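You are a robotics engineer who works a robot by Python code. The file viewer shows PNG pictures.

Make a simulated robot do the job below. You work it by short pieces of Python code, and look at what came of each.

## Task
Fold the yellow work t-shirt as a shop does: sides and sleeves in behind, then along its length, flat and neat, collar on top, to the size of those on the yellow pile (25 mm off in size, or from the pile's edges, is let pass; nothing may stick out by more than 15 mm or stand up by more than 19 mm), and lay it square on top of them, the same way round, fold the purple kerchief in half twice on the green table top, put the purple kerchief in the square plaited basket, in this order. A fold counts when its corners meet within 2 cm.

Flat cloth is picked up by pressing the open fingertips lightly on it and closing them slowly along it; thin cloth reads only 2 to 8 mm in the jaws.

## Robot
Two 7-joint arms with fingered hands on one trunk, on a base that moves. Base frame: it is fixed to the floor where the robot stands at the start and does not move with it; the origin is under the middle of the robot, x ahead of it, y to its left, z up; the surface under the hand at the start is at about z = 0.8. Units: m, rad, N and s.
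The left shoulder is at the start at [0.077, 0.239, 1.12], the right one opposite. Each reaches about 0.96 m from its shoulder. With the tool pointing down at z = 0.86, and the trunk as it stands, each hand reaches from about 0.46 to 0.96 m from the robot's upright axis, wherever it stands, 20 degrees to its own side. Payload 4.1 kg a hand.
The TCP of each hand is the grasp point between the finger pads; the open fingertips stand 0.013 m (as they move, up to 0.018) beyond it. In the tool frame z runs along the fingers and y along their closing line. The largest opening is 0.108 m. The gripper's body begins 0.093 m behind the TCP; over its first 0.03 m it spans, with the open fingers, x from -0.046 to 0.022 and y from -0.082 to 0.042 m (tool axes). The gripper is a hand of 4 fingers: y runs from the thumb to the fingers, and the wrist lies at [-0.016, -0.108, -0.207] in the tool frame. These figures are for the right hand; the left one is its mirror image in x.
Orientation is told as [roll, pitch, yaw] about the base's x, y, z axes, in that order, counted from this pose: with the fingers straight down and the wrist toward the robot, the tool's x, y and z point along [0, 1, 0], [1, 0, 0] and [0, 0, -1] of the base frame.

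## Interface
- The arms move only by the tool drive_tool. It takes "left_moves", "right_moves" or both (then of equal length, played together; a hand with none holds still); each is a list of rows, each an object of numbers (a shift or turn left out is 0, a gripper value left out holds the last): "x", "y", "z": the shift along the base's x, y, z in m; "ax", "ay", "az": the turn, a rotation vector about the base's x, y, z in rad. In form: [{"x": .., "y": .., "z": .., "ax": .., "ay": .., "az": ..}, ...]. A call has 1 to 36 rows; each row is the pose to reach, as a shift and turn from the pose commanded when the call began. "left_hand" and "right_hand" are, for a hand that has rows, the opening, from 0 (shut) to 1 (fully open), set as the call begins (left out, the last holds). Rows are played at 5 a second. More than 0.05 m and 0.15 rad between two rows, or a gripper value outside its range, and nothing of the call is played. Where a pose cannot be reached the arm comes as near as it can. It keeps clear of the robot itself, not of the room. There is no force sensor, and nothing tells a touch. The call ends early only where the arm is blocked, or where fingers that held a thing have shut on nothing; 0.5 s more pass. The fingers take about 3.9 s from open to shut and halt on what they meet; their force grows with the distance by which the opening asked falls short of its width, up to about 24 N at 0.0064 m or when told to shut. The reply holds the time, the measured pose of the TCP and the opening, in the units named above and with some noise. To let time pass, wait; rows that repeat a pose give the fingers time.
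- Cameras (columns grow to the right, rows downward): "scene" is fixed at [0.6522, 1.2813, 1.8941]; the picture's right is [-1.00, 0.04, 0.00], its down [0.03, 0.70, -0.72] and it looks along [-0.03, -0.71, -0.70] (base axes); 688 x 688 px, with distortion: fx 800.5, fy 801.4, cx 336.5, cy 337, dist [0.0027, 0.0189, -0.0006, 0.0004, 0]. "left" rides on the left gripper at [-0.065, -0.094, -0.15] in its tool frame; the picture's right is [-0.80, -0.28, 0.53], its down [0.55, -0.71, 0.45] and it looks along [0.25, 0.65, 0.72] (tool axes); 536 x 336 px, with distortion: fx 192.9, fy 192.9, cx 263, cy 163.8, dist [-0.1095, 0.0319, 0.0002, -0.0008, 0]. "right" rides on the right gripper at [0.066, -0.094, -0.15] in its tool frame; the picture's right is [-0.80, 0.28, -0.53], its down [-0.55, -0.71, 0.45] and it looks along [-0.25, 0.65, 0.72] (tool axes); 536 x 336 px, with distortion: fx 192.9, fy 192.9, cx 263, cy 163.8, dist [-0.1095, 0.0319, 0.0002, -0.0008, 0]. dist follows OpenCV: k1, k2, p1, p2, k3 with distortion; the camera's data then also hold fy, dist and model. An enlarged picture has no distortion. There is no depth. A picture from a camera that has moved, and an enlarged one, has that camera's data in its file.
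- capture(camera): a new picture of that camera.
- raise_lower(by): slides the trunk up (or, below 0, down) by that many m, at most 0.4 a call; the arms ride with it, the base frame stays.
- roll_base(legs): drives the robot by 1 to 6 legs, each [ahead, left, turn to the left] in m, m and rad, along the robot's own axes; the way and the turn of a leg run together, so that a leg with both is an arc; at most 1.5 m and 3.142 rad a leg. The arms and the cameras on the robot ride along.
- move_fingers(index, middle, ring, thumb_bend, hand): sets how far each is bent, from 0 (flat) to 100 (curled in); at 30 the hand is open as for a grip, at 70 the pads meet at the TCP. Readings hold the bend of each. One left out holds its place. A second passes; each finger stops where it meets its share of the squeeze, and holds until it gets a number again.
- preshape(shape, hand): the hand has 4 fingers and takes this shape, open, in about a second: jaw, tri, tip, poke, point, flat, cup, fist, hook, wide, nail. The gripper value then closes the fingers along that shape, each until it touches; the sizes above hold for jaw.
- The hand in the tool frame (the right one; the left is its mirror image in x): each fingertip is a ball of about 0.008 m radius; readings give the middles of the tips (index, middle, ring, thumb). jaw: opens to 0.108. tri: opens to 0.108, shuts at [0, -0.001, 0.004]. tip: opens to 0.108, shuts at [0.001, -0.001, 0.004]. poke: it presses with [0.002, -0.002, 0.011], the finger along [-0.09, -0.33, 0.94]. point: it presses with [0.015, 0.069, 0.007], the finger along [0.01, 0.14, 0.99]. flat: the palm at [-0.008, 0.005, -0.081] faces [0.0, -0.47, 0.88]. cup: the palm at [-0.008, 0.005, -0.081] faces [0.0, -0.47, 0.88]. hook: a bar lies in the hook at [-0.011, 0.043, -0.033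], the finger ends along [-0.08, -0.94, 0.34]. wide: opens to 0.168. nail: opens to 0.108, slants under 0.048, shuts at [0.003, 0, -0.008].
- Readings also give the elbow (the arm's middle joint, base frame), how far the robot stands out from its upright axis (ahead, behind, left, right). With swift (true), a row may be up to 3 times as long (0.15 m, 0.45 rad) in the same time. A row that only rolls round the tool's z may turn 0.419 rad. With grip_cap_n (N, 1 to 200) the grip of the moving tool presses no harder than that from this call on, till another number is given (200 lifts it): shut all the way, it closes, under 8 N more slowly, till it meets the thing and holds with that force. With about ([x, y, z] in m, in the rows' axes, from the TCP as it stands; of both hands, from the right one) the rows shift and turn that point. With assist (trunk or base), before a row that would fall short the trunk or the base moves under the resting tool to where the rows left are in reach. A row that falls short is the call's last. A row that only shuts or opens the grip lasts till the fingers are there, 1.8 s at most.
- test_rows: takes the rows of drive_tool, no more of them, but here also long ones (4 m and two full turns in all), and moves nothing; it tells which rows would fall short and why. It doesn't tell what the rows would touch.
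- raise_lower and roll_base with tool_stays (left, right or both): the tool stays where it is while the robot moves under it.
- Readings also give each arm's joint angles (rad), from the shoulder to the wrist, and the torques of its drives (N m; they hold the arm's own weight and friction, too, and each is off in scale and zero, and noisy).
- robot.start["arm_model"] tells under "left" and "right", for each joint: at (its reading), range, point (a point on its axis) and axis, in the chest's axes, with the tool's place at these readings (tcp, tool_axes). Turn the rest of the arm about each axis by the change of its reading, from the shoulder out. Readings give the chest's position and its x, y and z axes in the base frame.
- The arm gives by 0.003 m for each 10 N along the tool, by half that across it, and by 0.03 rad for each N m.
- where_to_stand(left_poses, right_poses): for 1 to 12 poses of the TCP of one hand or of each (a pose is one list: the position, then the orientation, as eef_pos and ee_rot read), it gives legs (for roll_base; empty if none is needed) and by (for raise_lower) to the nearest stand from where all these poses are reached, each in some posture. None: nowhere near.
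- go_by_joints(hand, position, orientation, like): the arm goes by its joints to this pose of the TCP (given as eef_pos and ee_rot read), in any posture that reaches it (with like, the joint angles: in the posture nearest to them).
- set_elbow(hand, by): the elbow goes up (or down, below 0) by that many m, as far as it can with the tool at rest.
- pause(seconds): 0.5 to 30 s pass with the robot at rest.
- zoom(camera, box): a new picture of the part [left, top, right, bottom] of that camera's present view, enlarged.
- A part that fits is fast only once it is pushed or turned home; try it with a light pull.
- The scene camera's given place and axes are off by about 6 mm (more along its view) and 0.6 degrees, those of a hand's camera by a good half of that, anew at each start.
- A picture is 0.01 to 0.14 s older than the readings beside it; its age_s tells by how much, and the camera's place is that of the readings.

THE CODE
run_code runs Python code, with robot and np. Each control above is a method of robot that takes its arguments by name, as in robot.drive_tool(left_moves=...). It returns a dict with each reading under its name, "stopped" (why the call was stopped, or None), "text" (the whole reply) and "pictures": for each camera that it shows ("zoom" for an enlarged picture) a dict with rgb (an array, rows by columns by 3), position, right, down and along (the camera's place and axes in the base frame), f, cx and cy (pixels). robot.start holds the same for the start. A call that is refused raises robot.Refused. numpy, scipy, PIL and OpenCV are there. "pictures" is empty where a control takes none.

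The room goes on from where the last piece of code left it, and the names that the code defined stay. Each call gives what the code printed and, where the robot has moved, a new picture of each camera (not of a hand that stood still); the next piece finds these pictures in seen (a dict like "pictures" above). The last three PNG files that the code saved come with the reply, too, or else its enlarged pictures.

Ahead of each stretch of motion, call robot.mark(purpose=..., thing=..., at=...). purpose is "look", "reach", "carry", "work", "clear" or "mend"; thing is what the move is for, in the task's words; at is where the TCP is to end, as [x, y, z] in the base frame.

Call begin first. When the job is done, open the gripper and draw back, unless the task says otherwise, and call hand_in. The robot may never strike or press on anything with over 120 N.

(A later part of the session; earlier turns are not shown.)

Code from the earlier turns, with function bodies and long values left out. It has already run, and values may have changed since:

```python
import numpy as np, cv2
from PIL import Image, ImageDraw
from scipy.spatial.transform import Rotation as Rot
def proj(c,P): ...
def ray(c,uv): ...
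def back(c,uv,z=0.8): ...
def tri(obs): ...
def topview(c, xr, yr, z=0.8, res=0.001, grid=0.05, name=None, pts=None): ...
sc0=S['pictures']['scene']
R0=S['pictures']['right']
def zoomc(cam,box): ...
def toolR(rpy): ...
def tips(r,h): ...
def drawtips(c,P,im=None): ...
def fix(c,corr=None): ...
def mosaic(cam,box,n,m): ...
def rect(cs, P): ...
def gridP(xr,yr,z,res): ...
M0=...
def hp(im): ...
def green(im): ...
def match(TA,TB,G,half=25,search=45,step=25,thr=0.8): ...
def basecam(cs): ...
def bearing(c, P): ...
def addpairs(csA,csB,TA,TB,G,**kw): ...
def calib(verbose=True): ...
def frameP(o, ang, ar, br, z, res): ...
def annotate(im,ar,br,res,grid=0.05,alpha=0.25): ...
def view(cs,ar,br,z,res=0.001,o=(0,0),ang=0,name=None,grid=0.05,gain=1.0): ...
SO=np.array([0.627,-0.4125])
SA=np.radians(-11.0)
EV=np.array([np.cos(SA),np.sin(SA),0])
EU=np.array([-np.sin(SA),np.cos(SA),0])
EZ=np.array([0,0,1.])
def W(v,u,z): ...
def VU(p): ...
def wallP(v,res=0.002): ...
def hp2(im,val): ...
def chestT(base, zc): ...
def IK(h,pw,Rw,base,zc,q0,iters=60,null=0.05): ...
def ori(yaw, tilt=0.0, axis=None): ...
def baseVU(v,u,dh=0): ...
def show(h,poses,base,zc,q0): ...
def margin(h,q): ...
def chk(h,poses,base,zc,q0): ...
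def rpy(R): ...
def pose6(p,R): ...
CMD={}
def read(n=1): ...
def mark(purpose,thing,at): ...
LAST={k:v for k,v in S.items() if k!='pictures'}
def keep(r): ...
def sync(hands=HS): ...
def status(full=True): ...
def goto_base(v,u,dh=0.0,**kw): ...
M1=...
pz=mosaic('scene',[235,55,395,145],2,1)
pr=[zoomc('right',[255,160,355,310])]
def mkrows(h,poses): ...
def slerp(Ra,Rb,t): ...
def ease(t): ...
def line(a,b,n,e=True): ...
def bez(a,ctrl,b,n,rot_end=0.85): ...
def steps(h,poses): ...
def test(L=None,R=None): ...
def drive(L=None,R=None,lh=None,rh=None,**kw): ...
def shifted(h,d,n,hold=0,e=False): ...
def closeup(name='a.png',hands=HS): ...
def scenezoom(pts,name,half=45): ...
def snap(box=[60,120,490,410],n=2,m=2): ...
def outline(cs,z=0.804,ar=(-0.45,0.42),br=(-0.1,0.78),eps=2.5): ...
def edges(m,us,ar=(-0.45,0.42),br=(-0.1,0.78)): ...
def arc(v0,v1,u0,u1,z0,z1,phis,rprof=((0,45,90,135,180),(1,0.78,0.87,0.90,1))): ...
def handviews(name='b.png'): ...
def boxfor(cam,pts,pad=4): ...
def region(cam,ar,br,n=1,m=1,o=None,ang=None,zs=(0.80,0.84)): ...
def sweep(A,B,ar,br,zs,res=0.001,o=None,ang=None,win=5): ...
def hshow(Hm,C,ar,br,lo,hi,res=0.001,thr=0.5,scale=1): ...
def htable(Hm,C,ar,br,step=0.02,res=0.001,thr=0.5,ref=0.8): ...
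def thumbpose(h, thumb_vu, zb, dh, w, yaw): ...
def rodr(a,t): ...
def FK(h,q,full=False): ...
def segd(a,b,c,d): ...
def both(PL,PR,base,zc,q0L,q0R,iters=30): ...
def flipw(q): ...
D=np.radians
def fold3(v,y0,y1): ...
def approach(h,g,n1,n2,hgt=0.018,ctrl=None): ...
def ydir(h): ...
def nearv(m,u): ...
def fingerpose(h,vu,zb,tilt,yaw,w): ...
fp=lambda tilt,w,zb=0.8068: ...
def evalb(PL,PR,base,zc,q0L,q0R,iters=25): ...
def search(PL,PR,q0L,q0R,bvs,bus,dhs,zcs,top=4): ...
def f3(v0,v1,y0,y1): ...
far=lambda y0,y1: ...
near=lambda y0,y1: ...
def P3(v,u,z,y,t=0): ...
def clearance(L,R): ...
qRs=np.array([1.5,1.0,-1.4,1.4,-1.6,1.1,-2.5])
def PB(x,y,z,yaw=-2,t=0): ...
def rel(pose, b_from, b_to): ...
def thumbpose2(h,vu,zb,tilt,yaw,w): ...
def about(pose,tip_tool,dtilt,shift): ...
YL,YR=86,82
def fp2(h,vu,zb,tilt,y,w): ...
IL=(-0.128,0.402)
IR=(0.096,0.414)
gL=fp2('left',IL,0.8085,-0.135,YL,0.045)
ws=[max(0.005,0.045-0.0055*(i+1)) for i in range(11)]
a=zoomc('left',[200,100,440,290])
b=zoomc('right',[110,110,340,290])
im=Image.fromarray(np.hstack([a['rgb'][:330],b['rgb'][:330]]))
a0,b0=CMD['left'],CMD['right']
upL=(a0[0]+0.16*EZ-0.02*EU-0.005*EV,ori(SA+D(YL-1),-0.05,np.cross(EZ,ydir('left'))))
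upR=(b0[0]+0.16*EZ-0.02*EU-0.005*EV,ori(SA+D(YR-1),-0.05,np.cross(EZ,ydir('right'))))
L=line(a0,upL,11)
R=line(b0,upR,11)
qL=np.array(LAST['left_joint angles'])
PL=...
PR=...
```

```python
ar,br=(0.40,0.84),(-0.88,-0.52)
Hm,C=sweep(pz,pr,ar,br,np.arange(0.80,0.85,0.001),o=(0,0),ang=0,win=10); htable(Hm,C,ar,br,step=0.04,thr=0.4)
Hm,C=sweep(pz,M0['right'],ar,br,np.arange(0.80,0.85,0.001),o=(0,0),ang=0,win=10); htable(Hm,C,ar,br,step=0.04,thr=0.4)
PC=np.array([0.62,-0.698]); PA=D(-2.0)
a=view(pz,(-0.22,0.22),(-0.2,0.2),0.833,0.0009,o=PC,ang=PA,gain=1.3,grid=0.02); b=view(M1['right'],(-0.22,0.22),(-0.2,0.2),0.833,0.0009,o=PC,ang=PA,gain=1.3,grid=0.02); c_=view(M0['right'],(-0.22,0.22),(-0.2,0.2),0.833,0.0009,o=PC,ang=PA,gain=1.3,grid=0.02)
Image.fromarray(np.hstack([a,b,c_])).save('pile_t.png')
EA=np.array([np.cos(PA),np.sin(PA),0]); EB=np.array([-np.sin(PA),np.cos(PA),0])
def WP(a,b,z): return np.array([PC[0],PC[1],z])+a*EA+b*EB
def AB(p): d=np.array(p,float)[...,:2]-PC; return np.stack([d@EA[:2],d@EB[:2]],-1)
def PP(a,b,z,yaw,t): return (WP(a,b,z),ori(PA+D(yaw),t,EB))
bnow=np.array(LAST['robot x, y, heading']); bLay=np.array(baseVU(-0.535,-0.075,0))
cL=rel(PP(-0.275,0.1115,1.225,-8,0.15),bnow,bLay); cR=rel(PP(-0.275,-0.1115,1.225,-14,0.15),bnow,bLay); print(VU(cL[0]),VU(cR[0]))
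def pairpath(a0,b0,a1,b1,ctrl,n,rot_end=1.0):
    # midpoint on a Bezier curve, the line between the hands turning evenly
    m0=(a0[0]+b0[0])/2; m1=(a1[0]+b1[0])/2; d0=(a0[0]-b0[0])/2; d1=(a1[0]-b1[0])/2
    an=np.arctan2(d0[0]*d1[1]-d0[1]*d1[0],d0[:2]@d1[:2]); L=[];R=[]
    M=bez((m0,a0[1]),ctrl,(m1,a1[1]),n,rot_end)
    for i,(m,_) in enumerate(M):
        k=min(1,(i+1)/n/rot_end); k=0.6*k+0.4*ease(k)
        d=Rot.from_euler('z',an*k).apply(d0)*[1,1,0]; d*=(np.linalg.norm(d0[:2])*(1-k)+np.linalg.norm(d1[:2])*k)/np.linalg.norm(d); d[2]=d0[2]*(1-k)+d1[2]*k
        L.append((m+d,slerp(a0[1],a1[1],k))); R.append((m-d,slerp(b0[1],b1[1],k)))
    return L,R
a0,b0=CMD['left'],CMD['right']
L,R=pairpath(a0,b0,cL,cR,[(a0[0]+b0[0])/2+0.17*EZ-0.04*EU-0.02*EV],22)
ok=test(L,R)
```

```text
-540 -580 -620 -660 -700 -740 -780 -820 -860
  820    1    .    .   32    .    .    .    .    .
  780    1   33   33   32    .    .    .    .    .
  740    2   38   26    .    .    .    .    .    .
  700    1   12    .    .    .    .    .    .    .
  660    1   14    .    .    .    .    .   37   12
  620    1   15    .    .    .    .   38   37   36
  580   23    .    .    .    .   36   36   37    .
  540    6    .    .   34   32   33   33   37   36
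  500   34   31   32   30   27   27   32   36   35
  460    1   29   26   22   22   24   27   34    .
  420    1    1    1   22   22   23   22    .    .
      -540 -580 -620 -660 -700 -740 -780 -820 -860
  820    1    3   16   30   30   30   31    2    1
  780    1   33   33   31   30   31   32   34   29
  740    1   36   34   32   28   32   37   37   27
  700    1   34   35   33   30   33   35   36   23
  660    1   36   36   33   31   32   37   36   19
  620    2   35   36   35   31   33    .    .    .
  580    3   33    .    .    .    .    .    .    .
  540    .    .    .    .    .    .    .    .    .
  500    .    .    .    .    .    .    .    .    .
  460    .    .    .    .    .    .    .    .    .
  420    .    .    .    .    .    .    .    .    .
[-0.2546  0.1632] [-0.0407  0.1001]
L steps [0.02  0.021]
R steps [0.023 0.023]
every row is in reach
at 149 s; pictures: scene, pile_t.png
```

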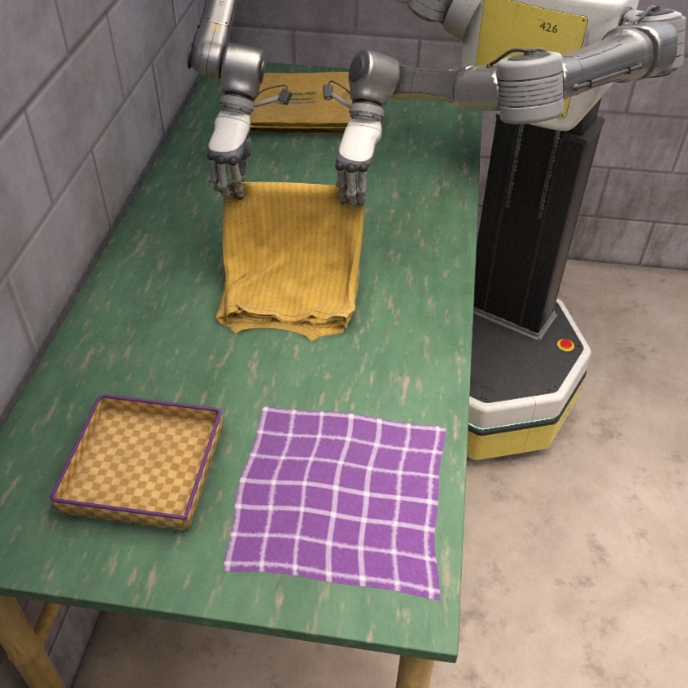

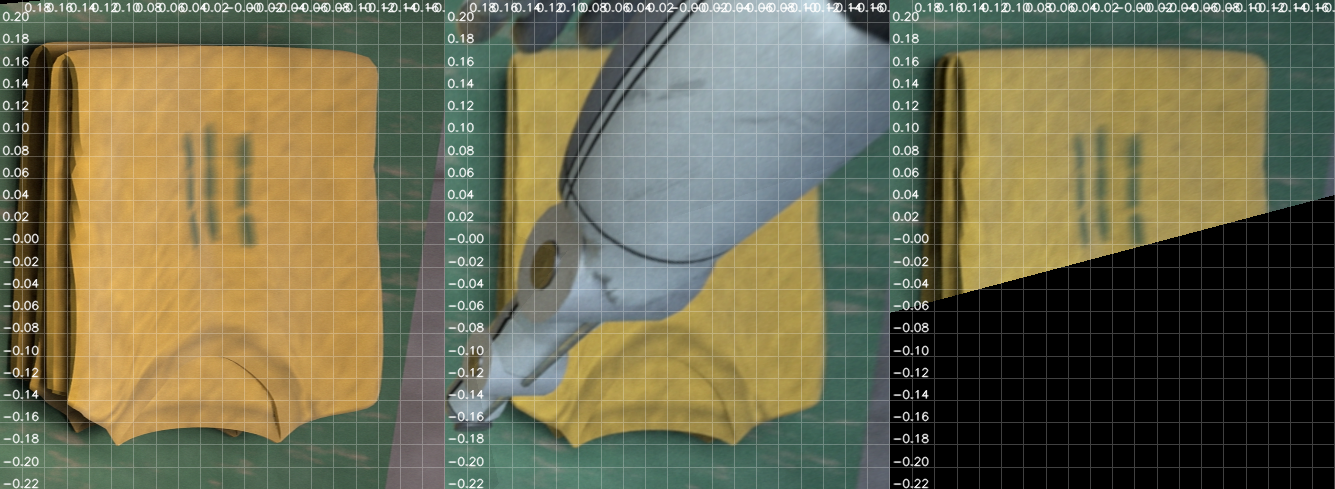

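```python
drive(L,R); status()
Image.fromarray(zoomc('scene',[230,0,500,290])['rgb']).save('a.png')
```

```text
t 153.8 stopped None base vu [-0.5066 -0.042 ] dh 1.127 chest z 1.1985
  left vu [-0.2545  0.1626] z 1.2252 rot [-0.016  0.15   0.953] w 0.0 err [-0.     -0.0006  0.0002] tipz [1.2126 1.2112 1.2153 1.2158]
     q [2.241, 0.435, -1.021, 2.243, 1.899, -1.686, 2.37] elbow [0.199, 0.054, 1.479] tq [12.15, 9.53, 6.73, -5.84, -1.43, -0.42, -0.05]
  right vu [-0.0413  0.0997] z 1.2257 rot [-0.038  0.147  0.847] w 0.0 err [-0.0007 -0.0003  0.0007] tipz [1.2115 1.2128 1.2166 1.2155]
     q [2.435, 2.058, -1.698, 2.281, -1.311, 1.686, -2.375] elbow [0.641, -0.663, 1.316] tq [6.28, -12.11, 6.77, -5.81, 0.38, -0.49, -0.33]
at 154 s; pictures: scene, right, left, a.png
```

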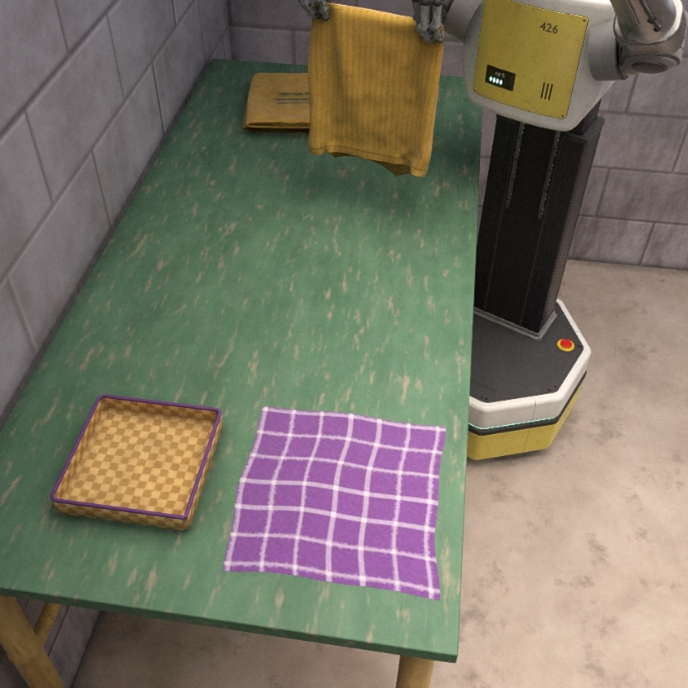

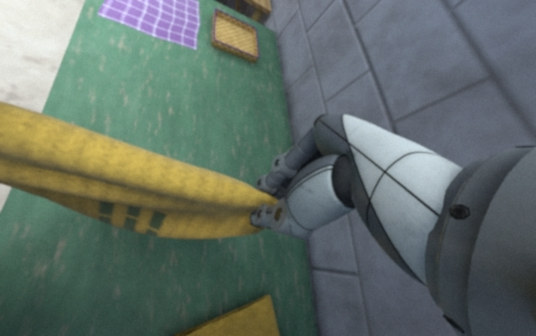

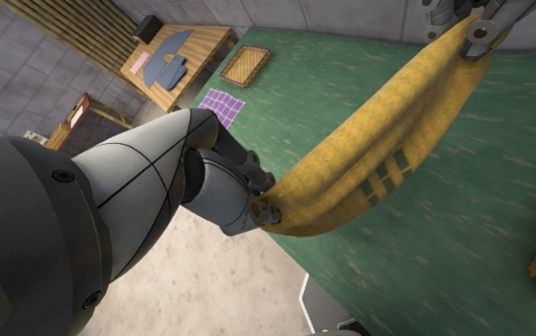

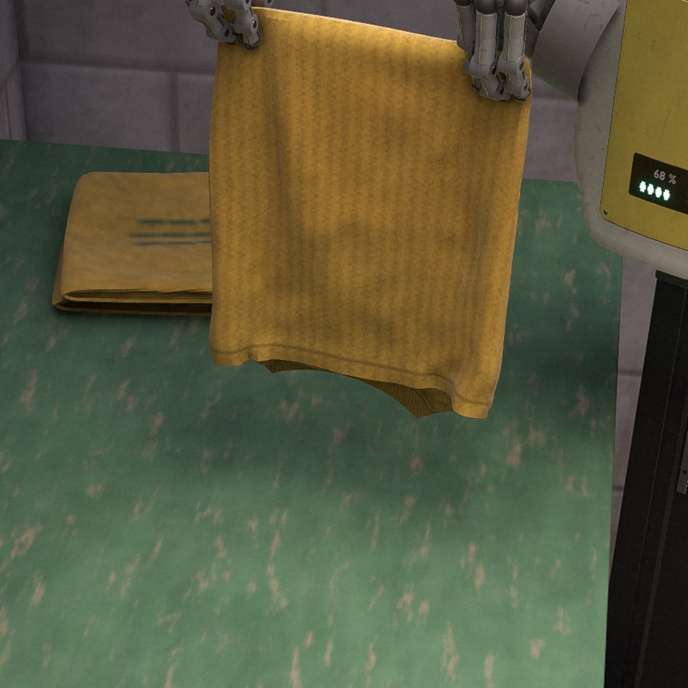

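```python
qL=np.array(LAST['left_joint angles']); qR=np.array(LAST['right_joint angles'])
z=zoomc('scene',[475,225,555,285]); Image.fromarray(z['rgb']).save('a.png'); zw=z
def sideP(u,res=0.003):
    Z,V=np.meshgrid(np.arange(1.1,0.0,-res),np.arange(0.4,-0.9,-res),indexing='ij')
    return np.array([SO[0],SO[1],0])+V[...,None]*EV+u*EU+Z[...,None]*EZ
wa=[dict(sc0,cam='scene')]; wb=M1['right']+M0['right']
for u in np.arange(-0.84,-0.68,0.01):
    P=sideP(u); Da=hp2(*rect(wa,P)); o=[]
    for wb in (M1['right'],M0['right']):
        Db=hp2(*rect(wb,P)); m=Da[1]&Db[1]&(P[...,2]>0.68)&(VU(P)[...,0]>-0.1)&(VU(P)[...,0]<0.38); o.append((m.sum(),round(np.corrcoef(Da[0][m],Db[0][m])[0,1],2) if m.sum()>50 else None))
    print(round(u,2),o)
def trace(h,poses,base,zc,q):
    for p,Rm in poses:
        q,e,pts=IK(h,p,Rm,base,zc,q,iters=15,null=0.01); print('   ',h,AB(p),'e %.3f'%e,np.round(q,2),'elbow vu',np.round(VU(pts[3]),2),round(pts[3][2],2))
for bu,dh in ((-0.075,0),(-0.02,0),(0.0,-5)):
    b=np.array(baseVU(-0.53,bu,D(dh))); print(bu,dh)
    trace('right',[rel(CMD['right'],b,bnow),PP(-0.26,-0.1115,1.15,-14,0.2),PP(-0.15,-0.1115,1.08,-14,0.25),PP(0,-0.1115,0.98,-14,0.3),PP(0.15,-0.1115,0.87,-14,0.3)],b,1.2,qR)
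    trace('left',[rel(CMD['left'],b,bnow),PP(-0.26,0.1115,1.15,-8,0.2),PP(-0.05,0.1115,1.0,-8,0.25),PP(0.15,0.1115,0.87,-8,0.3)],b,1.2,qL)
```

```text
-0.84 [(np.int64(6927), np.float64(-0.0)), (np.int64(65), np.float64(0.05))]
-0.83 [(np.int64(7165), np.float64(0.0)), (np.int64(114), np.float64(0.21))]
-0.82 [(np.int64(7410), np.float64(0.01)), (np.int64(171), np.float64(0.15))]
-0.81 [(np.int64(7656), np.float64(0.02)), (np.int64(228), np.float64(0.04))]
-0.8 [(np.int64(7899), np.float64(0.02)), (np.int64(289), np.float64(-0.07))]
-0.79 [(np.int64(8147), np.float64(0.03)), (np.int64(355), np.float64(-0.01))]
-0.78 [(np.int64(8396), np.float64(0.03)), (np.int64(429), np.float64(0.06))]
-0.77 [(np.int64(8646), np.float64(0.02)), (np.int64(503), np.float64(0.15))]
-0.76 [(np.int64(8894), np.float64(0.01)), (np.int64(579), np.float64(0.49))]
-0.75 [(np.int64(9143), np.float64(0.0)), (np.int64(662), np.float64(0.73))]
-0.74 [(np.int64(9388), np.float64(-0.0)), (np.int64(754), np.float64(0.81))]
-0.73 [(np.int64(9630), np.float64(-0.01)), (np.int64(844), np.float64(0.84))]
-0.72 [(np.int64(9878), np.float64(-0.01)), (np.int64(938), np.float64(0.85))]
-0.71 [(np.int64(10120), np.float64(-0.02)), (np.int64(1037), np.float64(0.84))]
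-0.7 [(np.int64(10359), np.float64(-0.03)), (np.int64(1146), np.float64(0.73))]
-0.69 [(np.int64(10603), np.float64(-0.04)), (np.int64(1253), np.float64(0.5))]
-0.075 0
    right [-0.2701 -0.1123] e 0.000 [ 2.39  2.05 -1.67  2.29 -1.31  1.66 -2.37] elbow vu [-0.47 -0.68] 1.32
    right [-0.26   -0.1115] e 0.000 [ 2.24  2.06 -1.77  2.38 -1.44  1.5  -2.34] elbow vu [-0.47 -0.68] 1.32
    right [-0.15   -0.1115] e 0.000 [ 2.05  1.72 -1.94  2.18 -1.59  1.2  -2.24] elbow vu [-0.36 -0.66] 1.37
    right [-0.     -0.1115] e 0.000 [ 1.79  1.28 -1.97  1.71 -1.57  0.95 -2.29] elbow vu [-0.2  -0.59] 1.35
    right [ 0.15   -0.1115] e 0.000 [ 1.5   0.87 -1.88  1.03 -1.41  0.85 -2.59] elbow vu [-0.1  -0.49] 1.24
    left [-0.2701  0.1107] e 0.000 [ 2.25  0.45 -1.05  2.25  1.9  -1.65  2.36] elbow vu [-0.15  0.11] 1.49
    left [-0.26    0.1115] e 0.000 [ 2.16  0.41 -1.19  2.35  1.75 -1.55  2.44] elbow vu [-0.13  0.1 ] 1.45
    left [-0.05    0.1115] e 0.000 [ 1.76  0.5  -1.56  2.07  1.27 -1.36  2.02] elbow vu [-0.06  0.18] 1.31
    left [0.15   0.1115] e 0.000 [ 1.53  0.34 -1.66  1.31  1.28 -1.07  1.44] elbow vu [-0.05  0.15] 1.2
-0.02 0
    right [-0.2615 -0.058 ] e 0.000 [ 2.39  2.05 -1.67  2.29 -1.31  1.66 -2.37] elbow vu [-0.47 -0.62] 1.32
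    right [-0.26   -0.1115] e 0.000 [ 2.23  2.2  -1.79  2.29 -1.46  1.53 -2.57] elbow vu [-0.51 -0.62] 1.28
    right [-0.15   -0.1115] e 0.000 [ 2.07  1.84 -2.    2.11 -1.57  1.19 -2.44] elbow vu [-0.4  -0.61] 1.35
    right [-0.     -0.1115] e 0.000 [ 1.8   1.37 -2.05  1.67 -1.51  0.89 -2.45] elbow vu [-0.23 -0.55] 1.35
    right [ 0.15   -0.1115] e 0.000 [ 1.49  0.94 -1.93  1.   -1.31  0.81 -2.74] elbow vu [-0.11 -0.46] 1.24
    left [-0.2615  0.165 ] e 0.000 [ 2.25  0.45 -1.05  2.25  1.9  -1.65  2.36] elbow vu [-0.15  0.16] 1.49
    left [-0.26    0.1115] e 0.000 [ 2.19  0.29 -1.21  2.19  1.73 -1.54  2.41] elbow vu [-0.14  0.11] 1.45
    left [-0.05    0.1115] e 0.000 [ 1.81  0.36 -1.57  1.93  1.32 -1.34  2.02] elbow vu [-0.06  0.18] 1.31
    left [0.15   0.1115] e 0.000 [ 1.56  0.19 -1.68  1.14  1.35 -1.07  1.41] elbow vu [-0.06  0.14] 1.2
0.0 -5
    right [-0.2948 -0.06  ] e 0.000 [ 2.39  2.05 -1.67  2.29 -1.31  1.66 -2.37] elbow vu [-0.52 -0.61] 1.32
    right [-0.26   -0.1115] e 0.000 [ 2.21  2.09 -1.84  2.22 -1.45  1.42 -2.61] elbow vu [-0.53 -0.61] 1.31
    right [-0.15   -0.1115] e 0.000 [ 2.04  1.73 -1.99  2.03 -1.53  1.12 -2.5 ] elbow vu [-0.41 -0.59] 1.37
    right [-0.     -0.1115] e 0.000 [ 1.77  1.26 -2.    1.58 -1.46  0.89 -2.53] elbow vu [-0.24 -0.53] 1.35
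    right [ 0.15   -0.1115] e 0.000 [ 1.47  0.82 -1.88  0.86 -1.27  0.84 -2.85] elbow vu [-0.13 -0.44] 1.23
    left [-0.2754  0.1621] e 0.000 [ 2.25  0.45 -1.05  2.25  1.9  -1.65  2.36] elbow vu [-0.14  0.15] 1.49
    left [-0.26    0.1115] e 0.000 [ 2.19  0.31 -1.23  2.17  1.75 -1.56  2.45] elbow vu [-0.12  0.1 ] 1.45
    left [-0.05    0.1115] e 0.000 [ 1.8   0.42 -1.58  1.95  1.32 -1.35  2.07] elbow vu [-0.05  0.17] 1.32
    left [0.15   0.1115] e 0.000 [ 1.55  0.28 -1.69  1.22  1.33 -1.07  1.49] elbow vu [-0.04  0.16] 1.2
at 155 s; pictures: a.png
```

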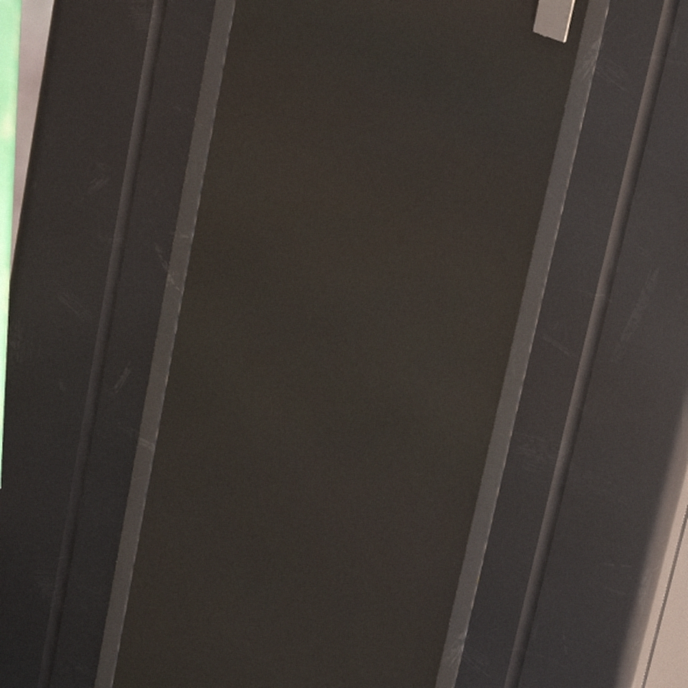

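```python
def backwall(cs,res=0.002):
    Z,U=np.meshgrid(np.arange(1.25,0.6,-res),np.arange(-0.3,-1.1,-res),indexing='ij')
    im,_=rect(cs,np.array([SO[0],SO[1],0])+0.41*EV+U[...,None]*EU+Z[...,None]*EZ)
    return annotate(np.clip(im*1.6,0,255).astype(np.uint8),(0.6,1.25),(-1.1,-0.3),res,0.1,0.1)
zc_=zoomc('scene',[180,0,300,100])
Image.fromarray(np.hstack([backwall([zc_]),backwall(M1['right']),backwall([dict(R0,cam='right')])])).save('a.png')
view([dict(sc0,cam='scene')],(-0.9,-0.35),(-1.0,-0.5),0.0,0.001,o=SO,ang=SA,name='b.png',gain=1.3)
```

```text
at 155 s; pictures: a.png, b.png
```

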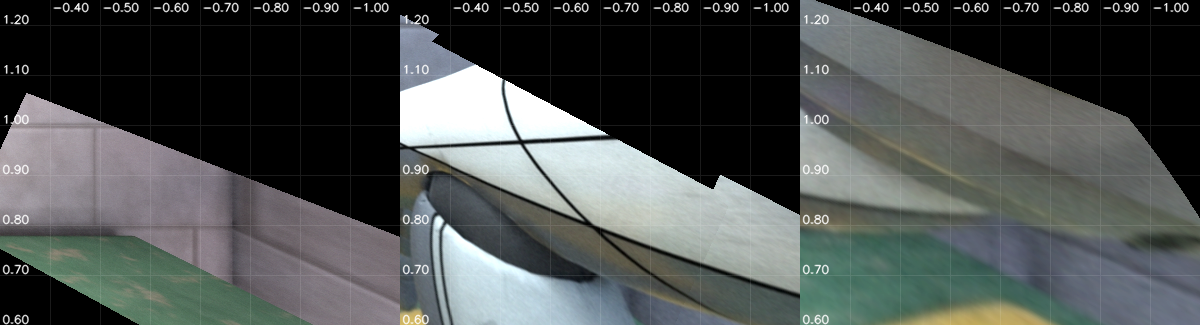

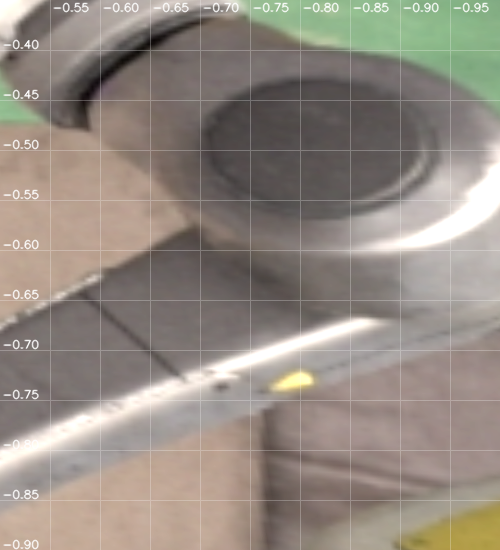

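```python
print(LAST['stands out'])
r=goto_base(-0.525,-0.015,0.0); sync(); status(); print(LAST['stands out'],AB(CMD['left'][0]),AB(CMD['right'][0]))
Image.fromarray(zoomc('scene',[230,0,500,200])['rgb']).save('a.png')
```

```text
[0.47, 0.29, 0.3, 0.68]
leg [-0.0011882980988903616, 0.034485477830035256, -1.1269862177193763]
t 159.3 stopped None base vu [-0.5274 -0.0152] dh 0.022 chest z 1.1985
  left vu [-0.2325 -0.1506] z 1.2255 rot [-0.016  0.15  -0.155] w 0.0 err [0. 0. 0.] tipz [1.2129 1.2115 1.2156 1.2157]
     q [2.241, 0.436, -1.021, 2.243, 1.901, -1.686, 2.37] elbow [0.509, -0.214, 1.48] tq [12.51, 10.19, 6.64, -5.48, -1.5, -0.39, -0.13]
  right vu [-0.1936 -0.3694] z 1.2258 rot [-0.038  0.147 -0.262] w 0.0 err [0. 0. 0.] tipz [1.2116 1.2115 1.2175 1.2163]
     q [2.435, 2.058, -1.698, 2.281, -1.309, 1.686, -2.375] elbow [0.064, -0.93, 1.317] tq [5.84, -12.84, 6.58, -5.61, 0.29, -0.53, -0.27]
[0.46, 0.29, 0.3, 0.68] [-0.2562  0.1732] [-0.2519 -0.049 ]
at 159 s; pictures: scene, right, left, a.png
```

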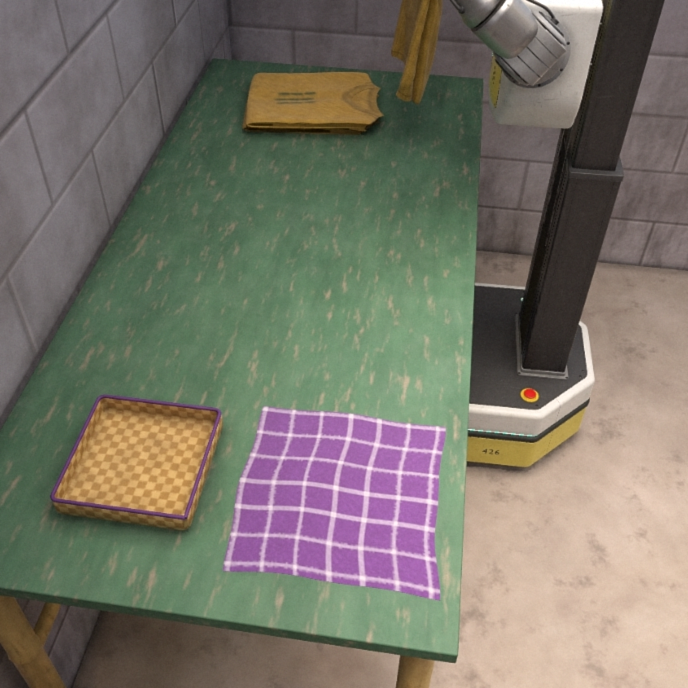

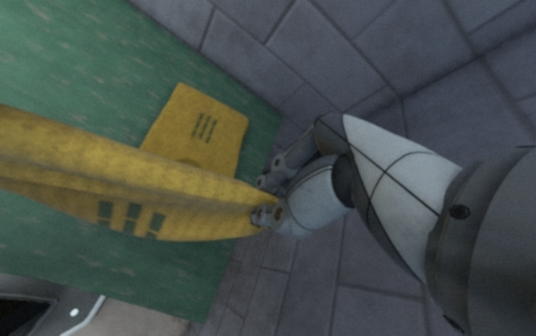

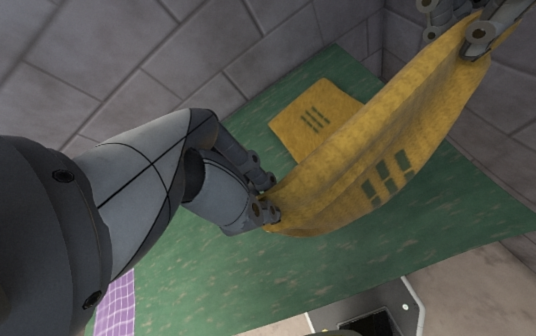

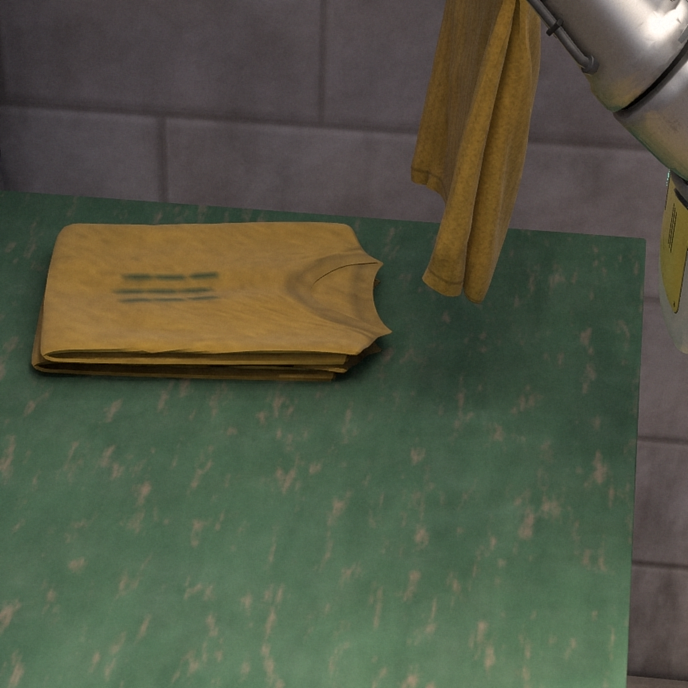

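```python
from scipy.interpolate import PchipInterpolator as PC_
a0,b0=CMD['left'],CMD['right']; m0=AB((a0[0]+b0[0])/2)
key=np.array([[m0[0],m0[1],1.2256],[-0.258,0.022,1.17],[-0.245,0.0,1.115],[-0.195,0.0,1.072],[-0.08,0,1.0],[0.04,0,0.925],[0.122,0,0.875]])
s=np.r_[0,np.cumsum(np.linalg.norm(np.diff(key,axis=0),axis=1))]; f=PC_(s/s[-1],key)
N=36; tt=np.arange(1,N+1)/N; tt=0.65*tt+0.35*ease(tt)
d0=(a0[0]-b0[0])/2; d1=0.1115*EB
LL=[];RR=[]
for t in tt:
    a,b,z=f(t); k=min(1,t/0.25); d=d0*(1-k)+d1*k; m=WP(a,b,z)
    LL.append((m+d,slerp(a0[1],PP(0,0,0,-7,0.33)[1],t))); RR.append((m-d,slerp(b0[1],PP(0,0,0,-15,0.33)[1],t)))
if test(LL,RR):
    mark('carry','yellow work t-shirt',LL[-1][0])
    drive(LL[:22],RR[:22]); status(); print(LAST['stands out'],AB(CMD['left'][0]),AB(CMD['right'][0]))
    Image.fromarray(zoomc('scene',[235,0,435,160])['rgb']).save('a.png')
```

```text
L steps [0.019 0.006]
R steps [0.019 0.006]
every row is in reach
t 165.9 stopped None base vu [-0.5274 -0.0152] dh 0.022 chest z 1.1983
  left vu [-0.0257 -0.1806] z 0.9855 rot [-0.033  0.258 -0.159] w 0.0 err [ 0.0005 -0.0003 -0.0002] tipz [0.9729 0.9709 0.9746 0.9773]
     q [1.808, 0.314, -1.564, 1.918, 1.311, -1.349, 2.058] elbow [0.594, -0.227, 1.303] tq [20.03, 8.5, 8.56, -2.67, -1.49, -0.12, -0.04]
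  right vu [ 0.0091 -0.4007] z 0.9856 rot [-0.066  0.251 -0.288] w 0.0 err [ 0.0005 -0.0002 -0.0001] tipz [0.9709 0.971  0.9778 0.9778]
     q [1.911, 1.571, -2.129, 1.902, -1.639, 0.894, -2.356] elbow [0.234, -0.92, 1.361] tq [15.93, -2.7, 9.2, -3.25, 0.45, -0.5, -0.29]
[0.6, 0.29, 0.3, 0.65] [-0.0571  0.1115] [-0.0571 -0.1115]
at 166 s; pictures: scene, right, left, a.png
```

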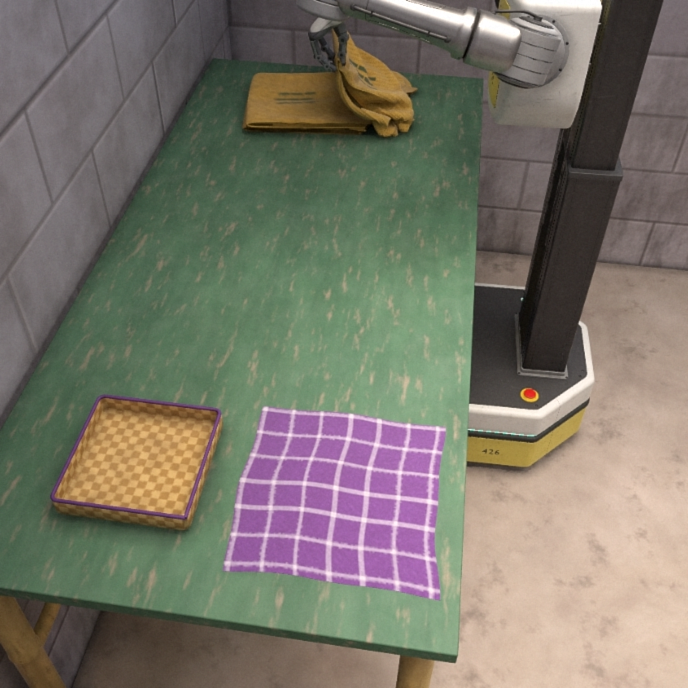

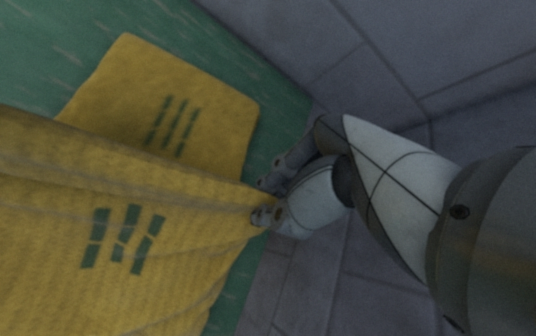

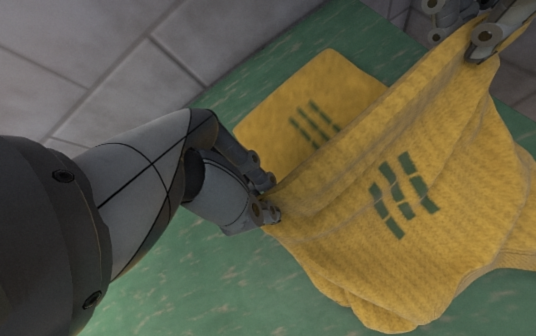

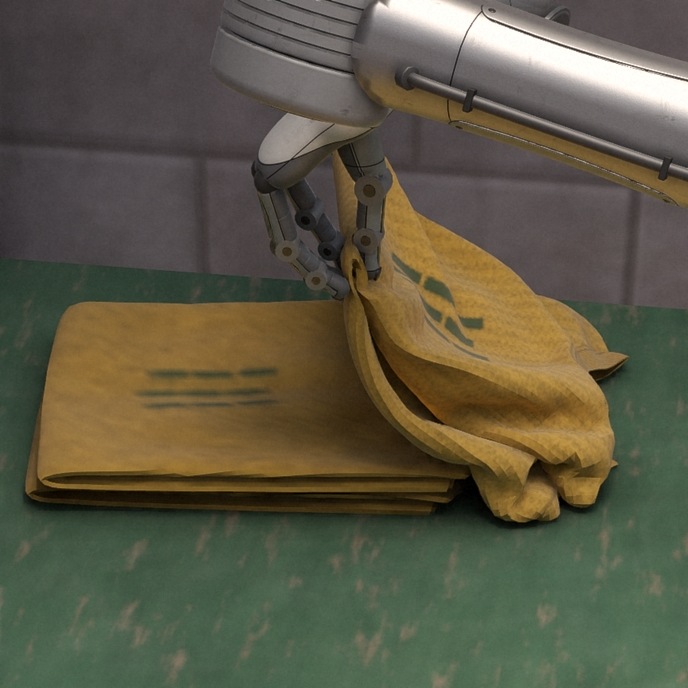

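```python
Image.fromarray(zoomc('scene',[325,45,430,150])['rgb']).save('a.png')
a=zoomc('left',[260,130,536,336]); b=zoomc('right',[0,130,280,336]); im=Image.fromarray(np.hstack([a['rgb'][:330],b['rgb'][:330]])); im.resize((im.width*5//4,im.height*5//4),Image.LANCZOS).save('b.png')
```

```text
at 166 s; pictures: a.png, b.png
```

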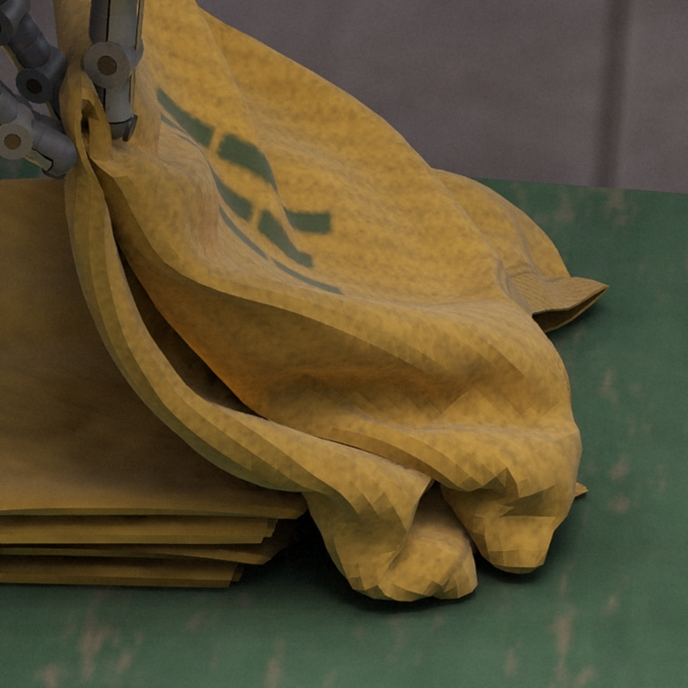

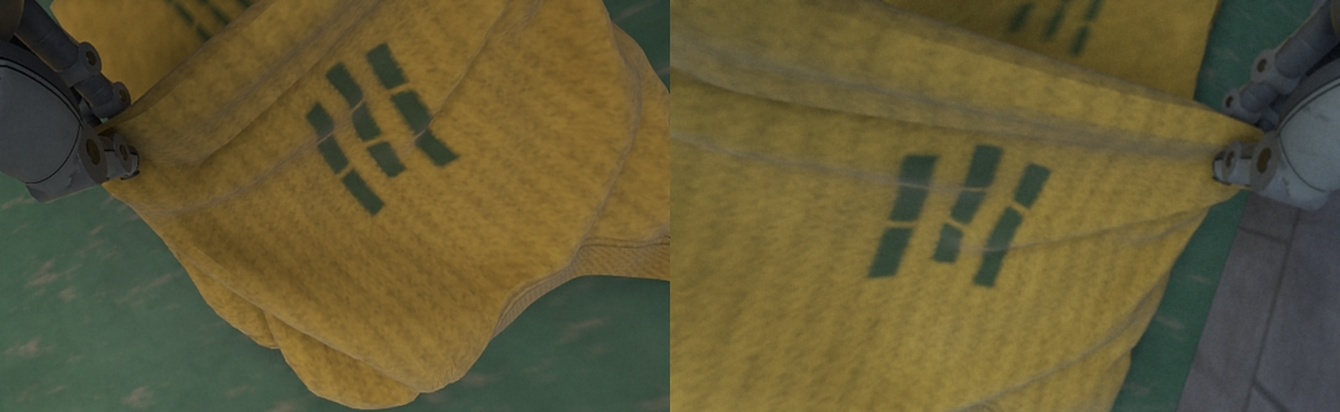

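```python
drive(LL[22:],RR[22:]); status(); print(AB(CMD['left'][0]),AB(CMD['right'][0]))
Image.fromarray(zoomc('scene',[235,10,405,150])['rgb']).save('a.png')
a=zoomc('left',[230,130,536,336]); b=zoomc('right',[0,130,300,336]); im=Image.fromarray(np.hstack([a['rgb'][:330],b['rgb'][:330]])); im.resize((im.width*5//4,im.height*5//4),Image.LANCZOS).save('b.png')
```

```text
t 169.4 stopped None base vu [-0.5274 -0.0152] dh 0.022 chest z 1.1976
  left vu [ 0.1508 -0.1523] z 0.8747 rot [-0.045  0.328 -0.166] w 0.0 err [ 0.0002  0.     -0.0003] tipz [0.8622 0.8598 0.8635 0.8676]
     q [1.587, 0.192, -1.646, 1.244, 1.339, -1.119, 1.499] elbow [0.597, -0.245, 1.201] tq [24.94, 8.65, 7.72, -1.97, -1.42, 0.05, -0.07]
  right vu [ 0.1863 -0.373 ] z 0.8741 rot [-0.085  0.314 -0.311] w 0.0 err [ 0.0007 -0.0005 -0.0009] tipz [0.8592 0.8594 0.8667 0.8673]
     q [1.569, 1.042, -2.04, 1.166, -1.321, 0.775, -2.644] elbow [0.415, -0.85, 1.275] tq [24.9, 5.07, 7.69, -4.48, 0.5, -0.52, -0.21]
[0.122  0.1115] [ 0.122  -0.1115]
at 170 s; pictures: scene, right, left, a.png, b.png
```

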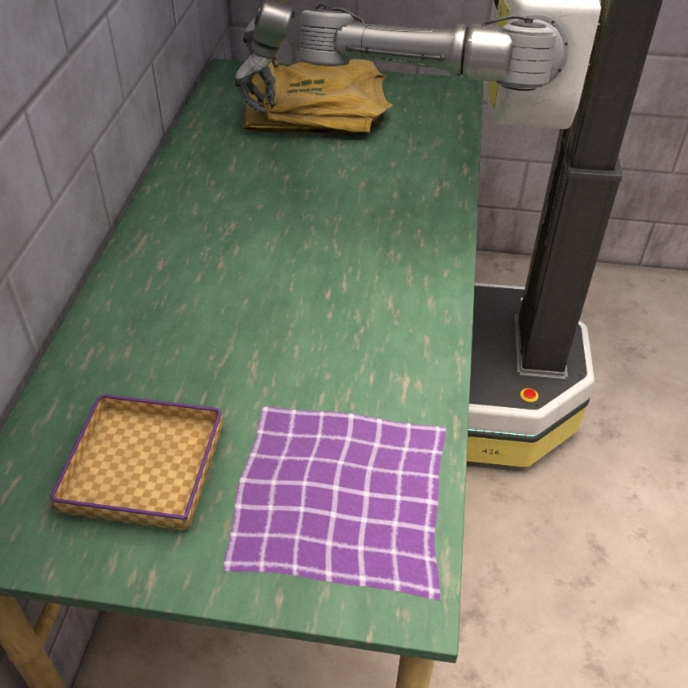

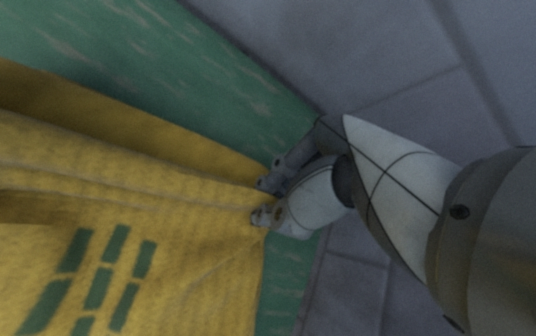

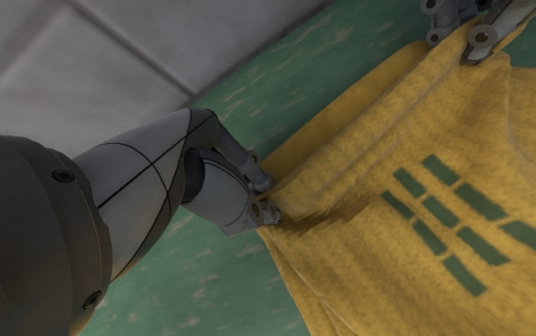

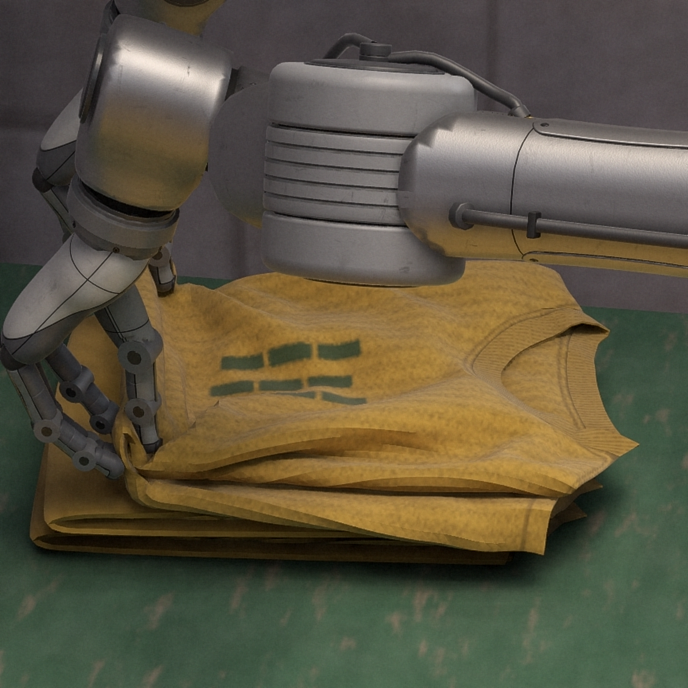

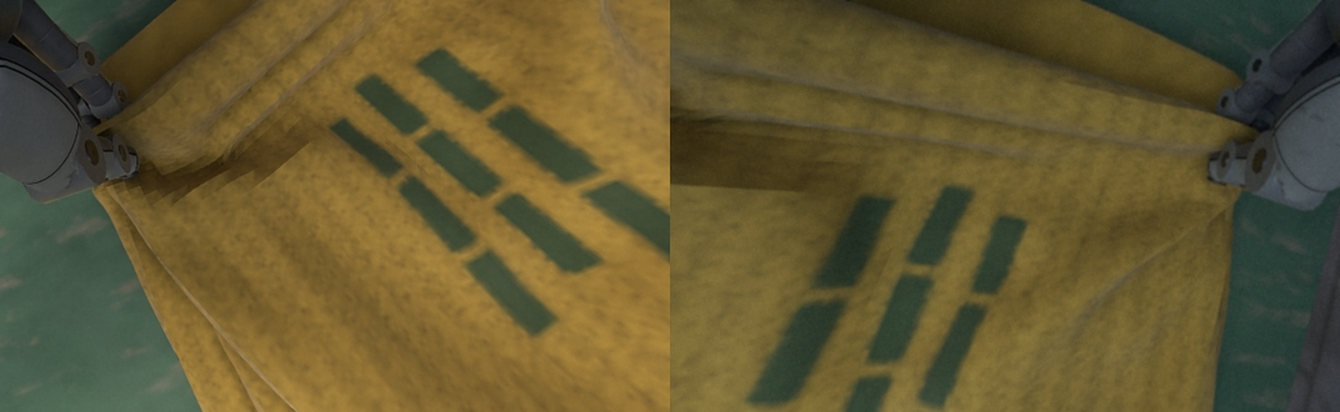

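```python
ar,br=(-0.24,0.22),(-0.2,0.22)
Sc=mosaic('scene',[235,45,405,145],2,1)
A=region('left',ar,br,2,2,o=PC,ang=PA,zs=(0.82,0.88)); B=region('right',ar,br,2,2,o=PC,ang=PA,zs=(0.82,0.88))
Hm,C=sweep(A,Sc,ar,br,np.arange(0.798,0.91,0.001),o=PC,ang=PA,win=6); htable(Hm,C,ar,br,step=0.02,thr=0.5)
Image.fromarray(np.hstack([view(x,ar,br,0.855,0.00095,o=PC,ang=PA,gain=1.3) for x in (Sc,A,B)])).save('a.png')
Image.fromarray(np.hstack([c['rgb'] for c in Sc])).save('b.png')
```

```text
210  190  170  150  130  110   90   70   50   30   10  -10  -30  -50  -70  -90 -110 -130 -150 -170 -190
  210   62   85  109  109    .   11    0   -1   -1    7   74   73   44   44    .    .    .   27    7    .    .
  190   93    .    .    .    .    .    1    2    7   10   10    7  107  103    .    .   23   15    5    .    .
  170   31   91   83   94    .   56   25   23   16   14   15   18  108    2   40   37   29   20    8    .    .
  150   90   98   91   91    .    .    .   67   75   69   73   67   58   53   47   42   38   34   29   20   13
  130   35    .    .   13    .    .   61   98   50   37    .    .  102   93   55   44   40   37   11    .   19
  110    .    1   20   31    .   11    .    .    .    .    .  109  102   95    4    1   31    .    .    .    .
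   90    .    4   19   31   49   60   58    .    .    .   22    .    .   53   42    .   62   62    .    .    .
   70    .    .   20   20   57   49    .    .    .   79   47   49   57   56   94   50    .    .    .    .    .
   50   97   94   20   32   55   42    .  103   54   61   49   52   53   34   72   -1    .    .    .    .    .
   30    .   92   21   57   23   40   24   89    7   58   50   52   66   34   17   52    2    .    .    .    .
   10   12    .   21   34   66   60   44   68    6   57    9   54   67   36   32   23    9    .    .    .    .
  -10   12    7    7   27   44   60   29   98   96   66   52   54   37   37   31   21    .    .    .    .    .
  -30    .    .    .    .    .   29   19   19    4   86   51   37    8    .   14    .    .    .    .    .    .
  -50    .    .    .    .    .    .   18    9    2    .    .    .    .    .    .    .    .    .    .    .    .
  -70    .    .    .    .    .    .    .    .    .    .    .    .    .    .    .    .    .    .    .    .    .
  -90    .    .    .    .    .    .    .    .    .    .    .    .    .    .    .    .    .    .    .    .    .
 -110    .    .    .    .    .    .    .    .    .    .    .    .    .    .    .    .    .    .    .    .    .
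 -130    .    .    .    .    .    .    .    .    .    .    .    .    .    .    .    .    .    .    .    .    .
 -150    .    .    .    .    .    .    .    .    .    .    .    .    .    .    .    .    .    .    .    .    .
 -170    .    .    .    .    .    .    .    .    .    .    .    .    .    .    .    .    .    .    .    .    .
 -190    .    .    .    .    .    .    .    .    .    .    .    .    .    .    .    .    .    .    .    .    .
 -210    .    .    .    .    .    .    .    .    .    .    .    .    .    .    .    .    .    .    .    .    .
 -230    .    .    .    .    .    .    .    .    .    .    .    .    .    .    .    .    .    .    .    .    .
at 170 s; pictures: a.png, b.png
```

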